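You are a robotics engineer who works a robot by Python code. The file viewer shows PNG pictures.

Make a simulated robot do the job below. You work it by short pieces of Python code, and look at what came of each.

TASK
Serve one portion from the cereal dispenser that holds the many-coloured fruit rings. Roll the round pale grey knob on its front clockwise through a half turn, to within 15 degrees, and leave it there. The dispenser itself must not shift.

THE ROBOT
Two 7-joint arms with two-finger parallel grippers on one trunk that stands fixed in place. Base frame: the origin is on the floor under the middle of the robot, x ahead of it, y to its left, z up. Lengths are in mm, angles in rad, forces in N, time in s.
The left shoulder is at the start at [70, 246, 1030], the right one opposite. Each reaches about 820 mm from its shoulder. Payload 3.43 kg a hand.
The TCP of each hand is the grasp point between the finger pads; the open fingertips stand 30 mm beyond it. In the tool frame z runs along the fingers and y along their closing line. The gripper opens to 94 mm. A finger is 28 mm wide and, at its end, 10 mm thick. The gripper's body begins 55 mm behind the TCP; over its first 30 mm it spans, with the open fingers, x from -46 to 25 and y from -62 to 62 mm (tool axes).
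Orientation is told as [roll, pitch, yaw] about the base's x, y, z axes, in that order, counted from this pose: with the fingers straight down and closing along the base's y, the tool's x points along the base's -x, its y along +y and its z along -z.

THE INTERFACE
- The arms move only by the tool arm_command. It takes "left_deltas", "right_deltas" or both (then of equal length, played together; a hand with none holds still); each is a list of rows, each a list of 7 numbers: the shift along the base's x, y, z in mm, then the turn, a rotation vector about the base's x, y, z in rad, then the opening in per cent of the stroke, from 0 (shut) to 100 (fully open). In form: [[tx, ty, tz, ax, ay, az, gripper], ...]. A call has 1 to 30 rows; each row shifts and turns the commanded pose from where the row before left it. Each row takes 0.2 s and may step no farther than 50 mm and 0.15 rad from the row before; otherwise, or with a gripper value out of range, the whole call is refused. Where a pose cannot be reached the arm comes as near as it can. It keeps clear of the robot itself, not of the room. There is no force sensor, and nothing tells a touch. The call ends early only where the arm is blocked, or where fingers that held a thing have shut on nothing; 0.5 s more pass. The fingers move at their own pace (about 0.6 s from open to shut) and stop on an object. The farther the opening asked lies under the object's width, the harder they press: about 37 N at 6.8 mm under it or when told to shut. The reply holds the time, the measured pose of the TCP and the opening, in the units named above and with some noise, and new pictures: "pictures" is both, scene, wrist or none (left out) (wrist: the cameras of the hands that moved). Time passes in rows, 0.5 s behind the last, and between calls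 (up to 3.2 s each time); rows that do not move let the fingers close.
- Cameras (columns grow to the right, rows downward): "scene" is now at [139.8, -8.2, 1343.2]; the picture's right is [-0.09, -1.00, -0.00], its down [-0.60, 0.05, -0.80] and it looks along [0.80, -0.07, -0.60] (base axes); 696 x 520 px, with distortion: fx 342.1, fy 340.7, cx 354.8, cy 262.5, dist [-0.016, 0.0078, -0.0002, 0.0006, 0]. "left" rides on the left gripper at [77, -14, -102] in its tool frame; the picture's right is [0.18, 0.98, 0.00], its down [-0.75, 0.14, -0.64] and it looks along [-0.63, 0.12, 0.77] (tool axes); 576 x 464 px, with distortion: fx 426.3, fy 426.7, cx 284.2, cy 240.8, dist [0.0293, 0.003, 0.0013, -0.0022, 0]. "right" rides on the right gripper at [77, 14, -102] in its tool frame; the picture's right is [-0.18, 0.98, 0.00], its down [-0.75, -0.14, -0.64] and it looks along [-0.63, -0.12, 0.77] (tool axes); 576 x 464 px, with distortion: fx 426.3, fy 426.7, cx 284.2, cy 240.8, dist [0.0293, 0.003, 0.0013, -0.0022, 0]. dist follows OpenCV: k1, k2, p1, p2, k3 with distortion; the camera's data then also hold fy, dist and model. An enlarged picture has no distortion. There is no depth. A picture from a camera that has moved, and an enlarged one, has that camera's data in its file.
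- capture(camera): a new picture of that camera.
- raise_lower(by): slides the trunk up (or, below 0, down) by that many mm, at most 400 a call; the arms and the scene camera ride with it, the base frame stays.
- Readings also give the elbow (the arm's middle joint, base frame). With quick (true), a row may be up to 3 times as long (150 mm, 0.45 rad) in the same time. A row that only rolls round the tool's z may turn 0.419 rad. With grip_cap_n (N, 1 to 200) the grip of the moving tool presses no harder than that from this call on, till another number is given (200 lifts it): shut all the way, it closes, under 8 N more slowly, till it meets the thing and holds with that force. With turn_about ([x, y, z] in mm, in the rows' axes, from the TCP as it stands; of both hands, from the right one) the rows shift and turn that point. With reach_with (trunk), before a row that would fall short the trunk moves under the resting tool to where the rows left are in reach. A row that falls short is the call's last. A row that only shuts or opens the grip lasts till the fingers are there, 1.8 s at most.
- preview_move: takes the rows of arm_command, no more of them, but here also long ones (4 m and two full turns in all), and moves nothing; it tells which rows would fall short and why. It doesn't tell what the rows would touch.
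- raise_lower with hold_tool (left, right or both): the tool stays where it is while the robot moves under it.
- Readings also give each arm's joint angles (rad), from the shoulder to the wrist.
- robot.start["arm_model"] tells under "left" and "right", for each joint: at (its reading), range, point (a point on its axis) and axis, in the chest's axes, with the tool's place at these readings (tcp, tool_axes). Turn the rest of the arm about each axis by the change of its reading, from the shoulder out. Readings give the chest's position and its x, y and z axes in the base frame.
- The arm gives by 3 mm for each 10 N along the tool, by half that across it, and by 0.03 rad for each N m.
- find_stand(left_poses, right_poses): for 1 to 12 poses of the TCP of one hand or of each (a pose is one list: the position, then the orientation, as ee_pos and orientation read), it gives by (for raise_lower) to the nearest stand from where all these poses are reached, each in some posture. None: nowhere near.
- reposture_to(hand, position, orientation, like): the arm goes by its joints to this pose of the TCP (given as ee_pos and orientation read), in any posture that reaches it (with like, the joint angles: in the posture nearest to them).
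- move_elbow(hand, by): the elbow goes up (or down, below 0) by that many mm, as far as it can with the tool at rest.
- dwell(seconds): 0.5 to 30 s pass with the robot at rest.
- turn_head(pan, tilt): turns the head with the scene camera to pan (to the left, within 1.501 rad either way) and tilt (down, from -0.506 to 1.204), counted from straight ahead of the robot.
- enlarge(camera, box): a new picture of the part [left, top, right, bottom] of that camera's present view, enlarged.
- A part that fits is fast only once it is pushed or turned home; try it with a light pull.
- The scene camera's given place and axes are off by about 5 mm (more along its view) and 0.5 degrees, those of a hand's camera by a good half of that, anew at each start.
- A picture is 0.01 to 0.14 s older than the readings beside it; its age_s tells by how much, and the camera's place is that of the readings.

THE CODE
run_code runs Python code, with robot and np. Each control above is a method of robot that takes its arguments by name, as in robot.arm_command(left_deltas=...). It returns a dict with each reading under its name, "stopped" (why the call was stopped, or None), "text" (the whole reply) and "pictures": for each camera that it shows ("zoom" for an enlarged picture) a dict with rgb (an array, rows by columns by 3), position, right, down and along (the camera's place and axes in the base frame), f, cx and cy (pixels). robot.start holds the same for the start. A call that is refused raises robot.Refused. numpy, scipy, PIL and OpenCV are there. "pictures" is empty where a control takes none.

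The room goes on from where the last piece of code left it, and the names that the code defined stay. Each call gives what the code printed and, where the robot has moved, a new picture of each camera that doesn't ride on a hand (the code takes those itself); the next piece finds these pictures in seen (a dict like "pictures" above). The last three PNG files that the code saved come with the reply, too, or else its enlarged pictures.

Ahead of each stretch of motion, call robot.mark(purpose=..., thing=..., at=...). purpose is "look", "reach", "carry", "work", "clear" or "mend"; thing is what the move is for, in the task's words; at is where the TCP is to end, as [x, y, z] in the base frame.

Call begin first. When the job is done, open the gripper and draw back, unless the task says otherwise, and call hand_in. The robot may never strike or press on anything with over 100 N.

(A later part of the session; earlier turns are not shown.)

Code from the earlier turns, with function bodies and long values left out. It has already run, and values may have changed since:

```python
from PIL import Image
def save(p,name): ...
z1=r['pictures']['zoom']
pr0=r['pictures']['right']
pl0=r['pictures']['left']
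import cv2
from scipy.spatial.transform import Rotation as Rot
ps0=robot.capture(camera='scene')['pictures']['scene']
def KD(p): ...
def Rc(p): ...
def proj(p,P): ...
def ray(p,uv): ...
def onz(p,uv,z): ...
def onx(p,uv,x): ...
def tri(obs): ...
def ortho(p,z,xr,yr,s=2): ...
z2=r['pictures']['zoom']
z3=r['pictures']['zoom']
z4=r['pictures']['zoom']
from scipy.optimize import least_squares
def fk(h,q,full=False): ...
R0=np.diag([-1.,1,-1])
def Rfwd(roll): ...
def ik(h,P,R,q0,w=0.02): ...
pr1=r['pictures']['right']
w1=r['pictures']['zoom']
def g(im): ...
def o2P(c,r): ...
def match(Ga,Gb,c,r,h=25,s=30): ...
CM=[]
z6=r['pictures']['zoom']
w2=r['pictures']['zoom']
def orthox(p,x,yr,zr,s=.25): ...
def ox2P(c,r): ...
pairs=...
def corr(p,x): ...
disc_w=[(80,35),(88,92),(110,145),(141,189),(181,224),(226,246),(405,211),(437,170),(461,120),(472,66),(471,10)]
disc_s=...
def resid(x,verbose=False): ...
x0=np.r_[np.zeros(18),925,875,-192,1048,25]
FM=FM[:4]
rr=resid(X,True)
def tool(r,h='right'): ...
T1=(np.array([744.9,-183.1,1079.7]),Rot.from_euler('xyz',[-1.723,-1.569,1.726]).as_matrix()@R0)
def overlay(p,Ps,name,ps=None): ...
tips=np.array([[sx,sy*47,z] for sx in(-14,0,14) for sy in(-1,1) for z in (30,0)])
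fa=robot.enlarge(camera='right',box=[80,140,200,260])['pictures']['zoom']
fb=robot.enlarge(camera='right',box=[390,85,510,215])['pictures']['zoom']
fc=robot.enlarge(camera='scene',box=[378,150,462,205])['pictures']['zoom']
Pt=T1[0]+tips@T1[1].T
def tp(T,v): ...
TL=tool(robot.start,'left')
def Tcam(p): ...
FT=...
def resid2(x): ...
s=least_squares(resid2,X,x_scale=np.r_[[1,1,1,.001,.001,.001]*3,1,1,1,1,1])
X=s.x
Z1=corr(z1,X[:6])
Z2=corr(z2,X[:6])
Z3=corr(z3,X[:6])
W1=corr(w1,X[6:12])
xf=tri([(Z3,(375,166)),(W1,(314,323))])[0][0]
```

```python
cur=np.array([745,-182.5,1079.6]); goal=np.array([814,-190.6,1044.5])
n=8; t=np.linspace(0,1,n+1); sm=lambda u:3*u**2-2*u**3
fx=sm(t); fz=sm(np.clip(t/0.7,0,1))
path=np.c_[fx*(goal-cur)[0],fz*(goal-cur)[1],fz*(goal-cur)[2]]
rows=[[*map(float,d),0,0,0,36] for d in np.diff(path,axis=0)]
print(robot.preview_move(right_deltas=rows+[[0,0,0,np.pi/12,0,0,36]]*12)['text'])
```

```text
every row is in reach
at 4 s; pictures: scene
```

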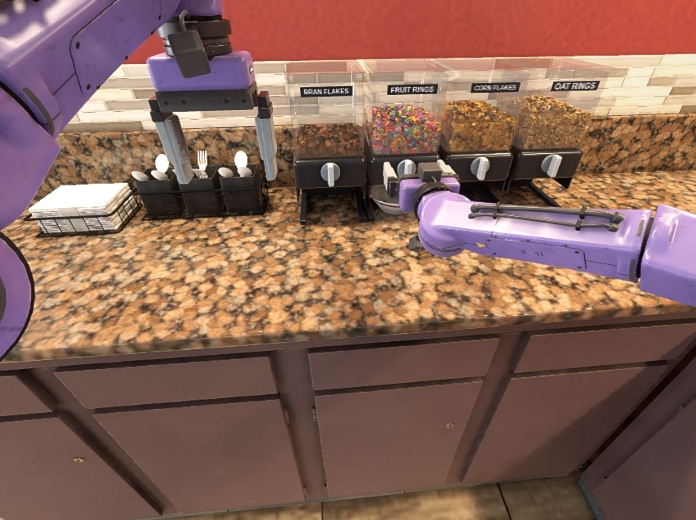

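```python
robot.mark(purpose='reach',thing='knob of the fruit rings dispenser',at=[814,-190.6,1044.5])
r2=robot.arm_command(right_deltas=rows,pictures='wrist'); print(r2['text'])
pr2=robot.capture(camera='right')['pictures']['right']; save(pr2,'r2.png')
w3=robot.enlarge(camera='right',box=[190,40,380,220])['pictures']['zoom']
K=X[19:22]; circ=np.array([K+[0,X[22]*np.cos(a),X[22]*np.sin(a)] for a in np.linspace(0,2*np.pi,24)]+[[828,-190.6,1065.6],[828,-190.6,1023.4]])
overlay(w3,circ,'w3.png',corr(w3,X[6:12]))
z7=robot.enlarge(camera='scene',box=[345,130,465,230])['pictures']['zoom']; save(z7,'z7.png')
print(tool(r2),Tcam(pr2))
```

```text
time_s: 6.5
left_ee_pos: [558.0, 108.7, 1194.9]
left_orientation: [0.0, -0.003, 0.001]
left_finger_gap: 94.1
left_joint angles: [2.463, -0.119, 0.407, 0.517, 0.836, -2.536, 1.339]
left_elbow: [271.0, 202.9, 1232.9]
right_ee_pos: [814.5, -189.5, 1045.5]
right_orientation: [-1.186, -1.57, 1.186]
right_finger_gap: 34.1
right_joint angles: [1.962, 0.403, 0.915, 1.145, -0.038, 0.698, -1.271]
right_elbow: [334.3, -339.2, 1119.8]
right joints allow a turn about the tool's z of: [5.585, -3.142]
trunk travel left (down, up): [-610.0, 230.0]
chest position: [0.3, 0.8, 1029.7]
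chest axes: [[1.0, 0.0, -0.0001], [0.0, 1.0, 0.0], [0.0001, 0.0, 1.0]]
head pan, tilt: [-0.089, 0.641]
(array([ 814.5, -189.5, 1045.5]), array([[-0.0003, -0.    ,  1.    ],
       [-0.0007,  1.    , -0.    ],
       [-1.    , -0.0007, -0.0003]])) (array([ 813.7578, -190.5307, 1044.3865]), array([[ 0.001 , -0.0022,  1.    ],
       [ 0.0008,  1.    ,  0.0022],
       [-1.    ,  0.0008,  0.001 ]]))
at 7 s; pictures: scene, r2.png, w3.png, z7.png
```

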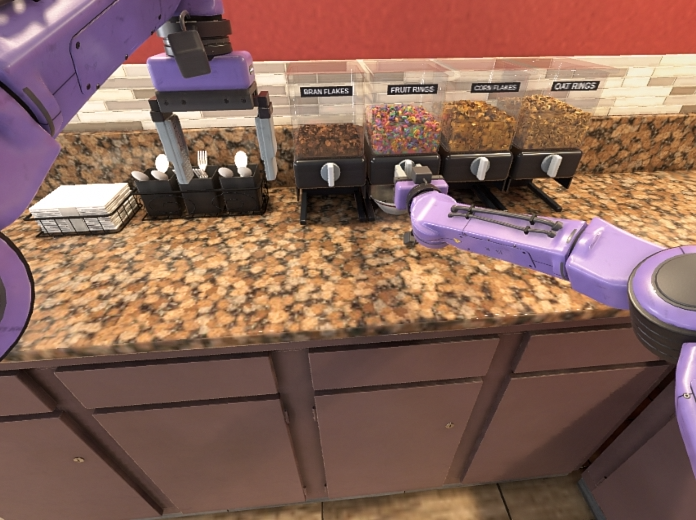

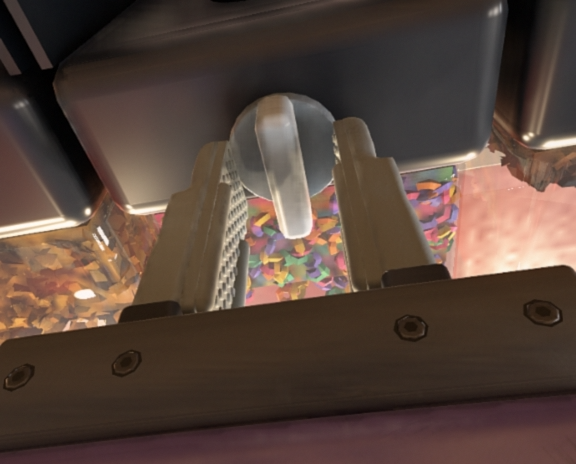

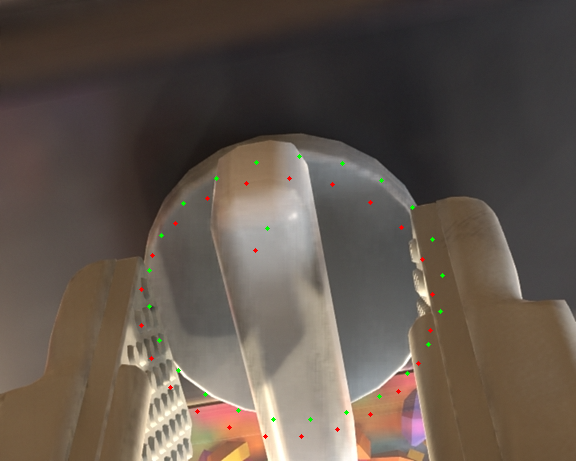

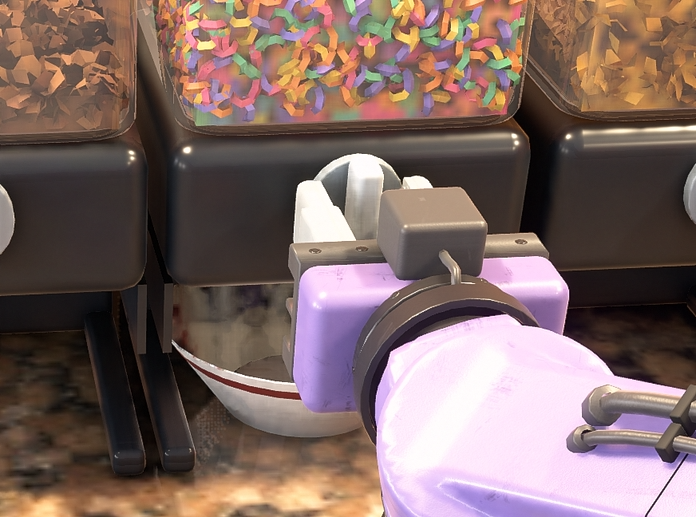

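```python
disc_w3=[(308,150),(345,160),(385,182),(407,205),(411,358),(388,383),(355,403),(252,410),(215,400),(183,374),(152,247),(170,210),(203,177)]
T2=(np.array([814.1,-190.3,1044.8]),Rfwd(0))
FT2=[(w3,6,tp(T2,(14,-17,30)),(141,257)),(w3,6,tp(T2,(14,17,30)),(413,205))]
def resid3(x):
    out=list(resid2(x)); W=corr(w3,x[6:12]); K=x[19:22]
    for uv in disc_w3: out.append((np.linalg.norm(onx(W,uv,K[0])-K)-x[22])/0.3)
    for p,i,P,uv in FT2:
        q=corr(p,x[i:i+6]); dist=(P-q['position'])@q['along']
        out+=list((proj(q,P)[0]-uv)*dist/q['f']/0.5)
    return np.array(out)
s=least_squares(resid3,X,x_scale=np.r_[[1,1,1,.001,.001,.001]*3,1,1,1,1,1]); X3=s.x
print(X3[:18].reshape(3,6),X3[18:],s.cost); print(s.fun[-17:]); resid(X3,True)
W=corr(w3,X3[6:12]); print([onx(W,uv,844) for uv in [(141,257),(413,205)]])
print([onx(W,uv,833) for uv in [(212,225),(265,455),(322,260),(355,455)]])
```

```text
[[ 5.7375  4.1587  0.9678  0.0109  0.0037 -0.0018]
 [-1.4783  1.2033  0.4592  0.0059 -0.0032 -0.0008]
 [ 1.1168  1.7308 -0.872   0.0046 -0.0037  0.0027]] [ 910.0067  850.4456 -190.9657 1044.2732   20.8655] 35.72416812855347
[ 1.1886  0.274  -0.2281 -1.0926 -0.9176 -0.1409  0.1128 -0.8137  1.46    0.0369 -0.7525 -0.0309  0.6927  2.7567 -1.8702 -1.022  -0.0297]
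[ 862.092  -140.816  1213.1195] -0.333822891517944
[ 861.9991 -240.37   1213.6309] -0.332834021637373
[ 861.539  -240.3594 1195.8902] -0.6310633397246296
[ 862.4891 -140.8202 1195.5356] -0.2993806250214798
[ 828.8249 -190.5153 1065.6412] -0.1702517606525168
[array([ 844.    , -208.9026, 1031.4877]), array([ 844.    , -172.8034, 1030.8626])]
[array([ 833.    , -196.9925, 1023.7756]), array([ 833.    , -197.4508, 1058.4958]), array([ 833.    , -184.8951, 1030.6754]), array([ 833.    , -185.1696, 1060.8143])]
at 7 s; pictures: none, as the robot has not moved
```

```python
robot.mark(purpose='reach',thing='knob of the fruit rings dispenser',at=[815.5,-190.9,1044.1])
r3=robot.arm_command(right_deltas=[[1.5,-0.3,-0.4,0,0,0,25],[0,0,0,0,0,0,0]],grip_cap_n=30); print(r3['text'])
pr3=robot.capture(camera='right')['pictures']['right']; save(pr3,'r3.png')
z8=robot.enlarge(camera='scene',box=[345,130,465,230])['pictures']['zoom']; save(z8,'z8.png')
```

```text
time_s: 7.6
left_ee_pos: [557.9, 108.7, 1194.9]
left_orientation: [0.0, -0.003, 0.001]
left_finger_gap: 94.1
left_joint angles: [2.461, -0.119, 0.407, 0.517, 0.836, -2.536, 1.339]
left_elbow: [271.0, 202.9, 1232.9]
right_ee_pos: [815.4, -189.8, 1044.6]
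right_orientation: [-0.889, -1.571, 0.892]
right_finger_gap: 11.8
right_joint angles: [1.957, 0.4, 0.915, 1.136, -0.038, 0.693, -1.269]
right_elbow: [332.0, -338.3, 1117.0]
right joints allow a turn about the tool's z of: [5.585, -3.142]
trunk travel left (down, up): [-610.0, 230.0]
chest position: [0.3, 0.7, 1029.7]
chest axes: [[1.0, 0.0, -0.0001], [0.0, 1.0, 0.0001], [0.0001, -0.0001, 1.0]]
head pan, tilt: [-0.089, 0.641]
at 8 s; pictures: scene, r3.png, z8.png
```

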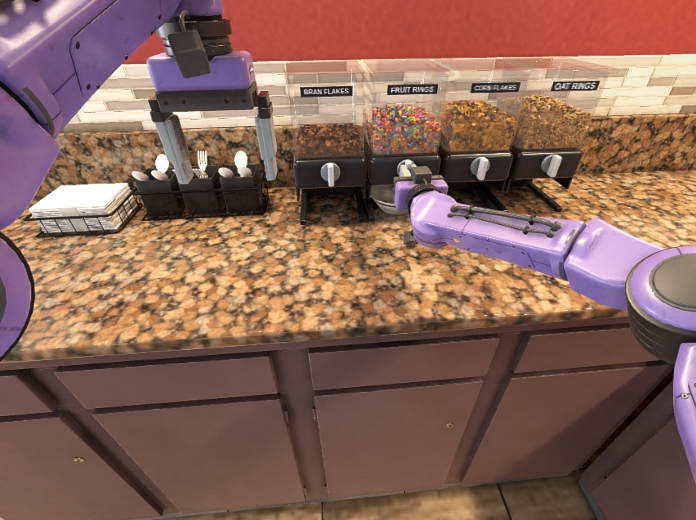

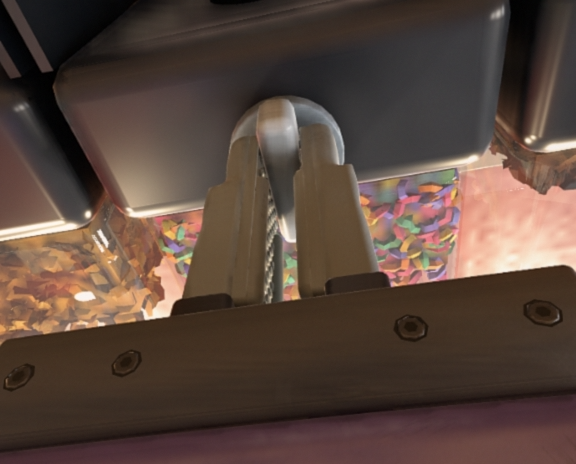

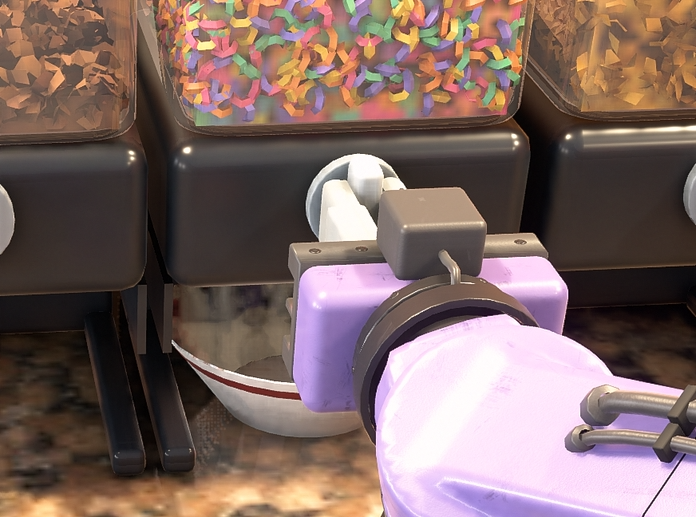

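```python
w=np.array([.3,.65]+[1]*16+[.65,.3]); w=w/w.sum()*np.pi
robot.mark(purpose='work',thing='knob of the fruit rings dispenser',at=[815.5,-190.9,1044.1])
r4=robot.arm_command(right_deltas=[[0,0,0,float(a),0,0,0] for a in w]); print(r4['stopped'],r4['text']); print(tool(r4))
pr4=robot.capture(camera='right')['pictures']['right']; save(pr4,'r4.png')
z9=robot.enlarge(camera='scene',box=[345,130,465,230])['pictures']['zoom']; save(z9,'z9.png')
```

```text
None time_s: 12.2
left_ee_pos: [558.3, 108.7, 1194.7]
left_orientation: [0.0, -0.003, 0.001]
left_finger_gap: 94.1
left_joint angles: [2.463, -0.119, 0.407, 0.52, 0.834, -2.534, 1.337]
left_elbow: [271.0, 202.9, 1232.9]
right_ee_pos: [816.2, -190.3, 1044.5]
right_orientation: [-0.196, 1.567, 2.948]
right_finger_gap: 11.8
right_joint angles: [1.258, 0.415, 2.183, 1.138, -0.236, 0.728, 0.866]
right_elbow: [334.6, -342.4, 963.4]
right joints allow a turn about the tool's z of: [2.443, -6.283]
trunk travel left (down, up): [-610.0, 230.0]
chest position: [0.6, 0.8, 1029.9]
chest axes: [[1.0, 0.0, -0.0005], [0.0, 1.0, 0.0], [0.0005, 0.0, 1.0]]
head pan, tilt: [-0.089, 0.641]
(array([ 816.2, -190.3, 1044.5]), array([[ 0.0037,  0.0024,  1.    ],
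       [-0.0007, -1.    ,  0.0024],
       [ 1.    , -0.0007, -0.0037]]))
at 12 s; pictures: scene, r4.png, z9.png
```

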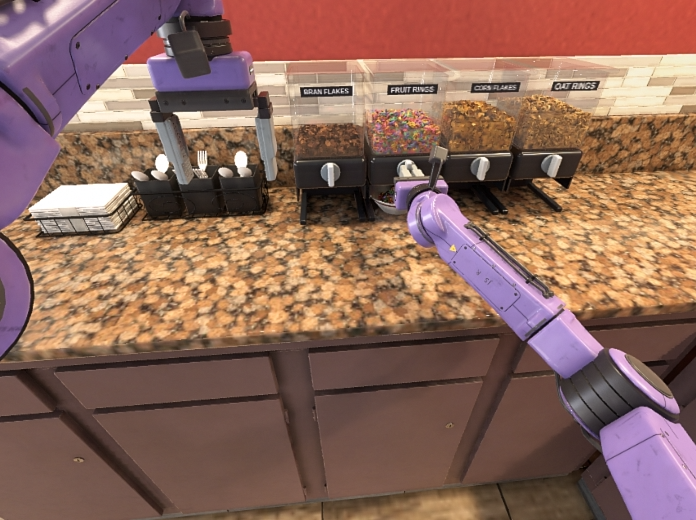

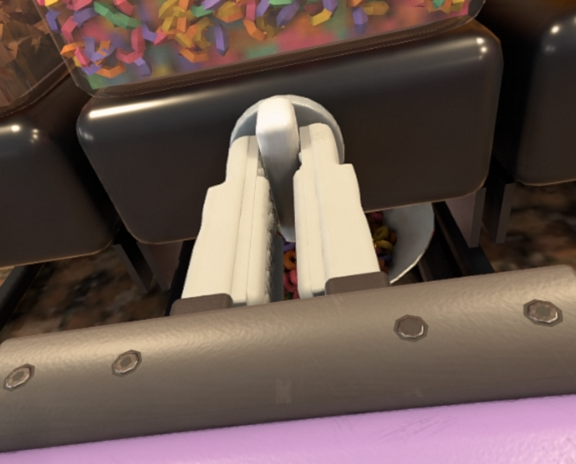

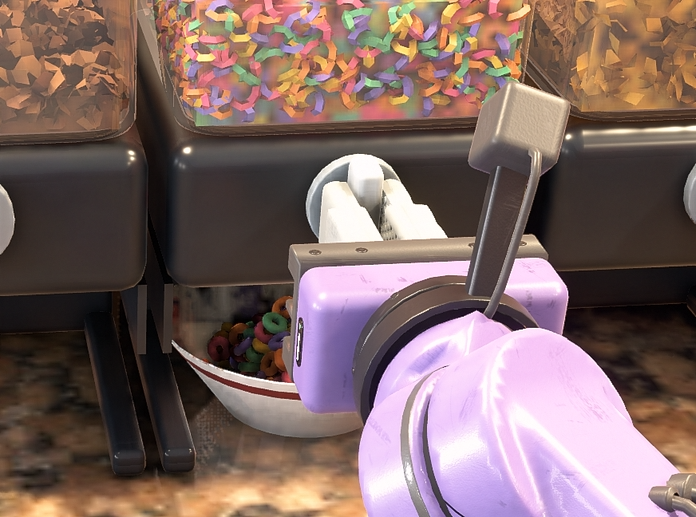

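```python
rows=[[0,0,0,0,0,0,40],[-8,0,0,0,0,0,70],[-18,0,0,0,0,0,100],[-25,0,10,0,0,0,100],[-25,0,15,0,0,0,100],[-16,0,15,0,0,0,100],[-8,0,8,0,0,0,100]]
pv=robot.preview_move(right_deltas=rows)['text']; print(pv)
if 'every row' in pv:
    robot.mark(purpose='clear',thing='knob of the fruit rings dispenser',at=[715.5,-190.9,1092])
    r5=robot.arm_command(right_deltas=rows); print(r5['stopped'],r5['text'])
    pr5=robot.capture(camera='right')['pictures']['right']; save(pr5,'r5.png')
    z10=robot.enlarge(camera='scene',box=[345,130,465,230])['pictures']['zoom']; save(z10,'z10.png')
    Image.fromarray(orthox(corr(pr5,X3[6:12]),830,(-240,-140),(995,1095),.2)).save('knob.png')
```

```text
every row is in reach
None time_s: 14.7
left_ee_pos: [557.9, 108.6, 1194.8]
left_orientation: [0.0, -0.003, 0.001]
left_finger_gap: 94.1
left_joint angles: [2.463, -0.119, 0.407, 0.52, 0.833, -2.532, 1.335]
left_elbow: [270.8, 196.0, 1235.7]
right_ee_pos: [715.5, -190.8, 1091.4]
right_orientation: [-0.255, 1.567, 2.885]
right_finger_gap: 93.9
right_joint angles: [1.23, 0.674, 2.187, 1.674, -0.209, 1.098, 0.752]
right_elbow: [304.2, -407.0, 965.3]
right joints allow a turn about the tool's z of: [2.443, -6.109]
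trunk travel left (down, up): [-610.0, 230.0]
chest position: [0.3, 0.7, 1030.0]
chest axes: [[1.0, 0.0, 0.0], [0.0, 1.0, 0.0001], [0.0, -0.0001, 1.0]]
head pan, tilt: [-0.089, 0.641]
at 15 s; pictures: scene, r5.png, z10.png, knob.png
```

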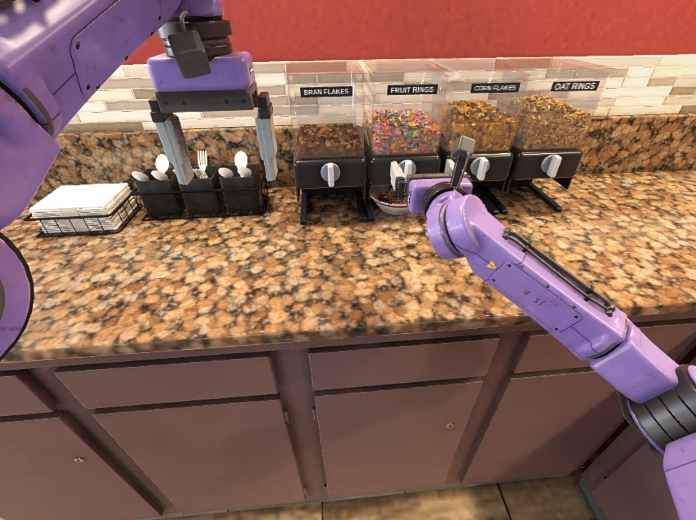

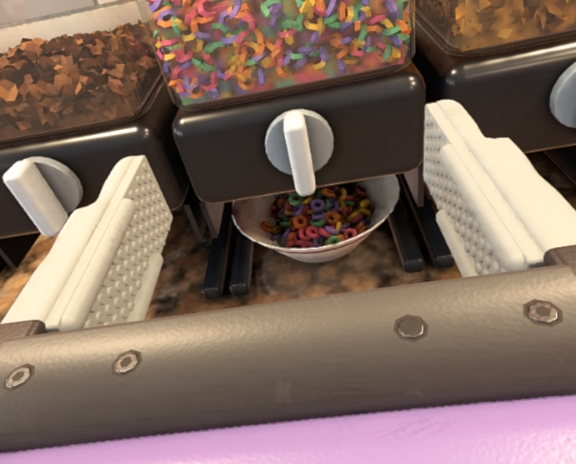

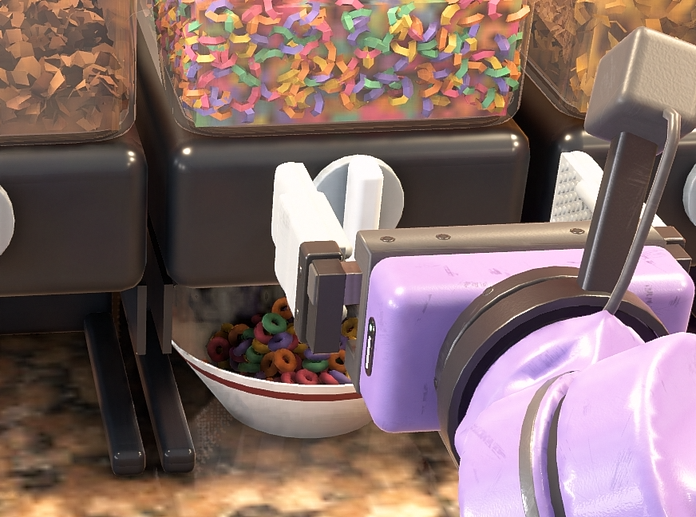

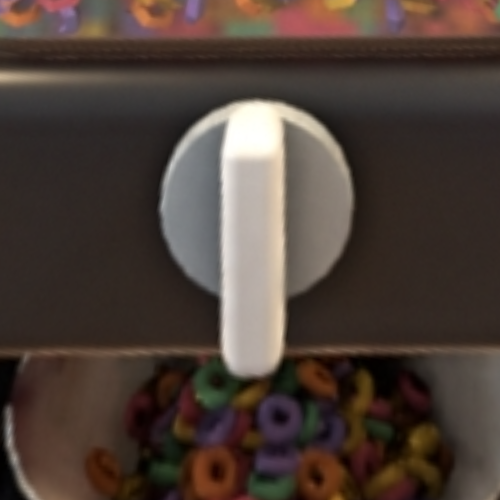

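Request:
hand_in()

```text
Handed in.
```

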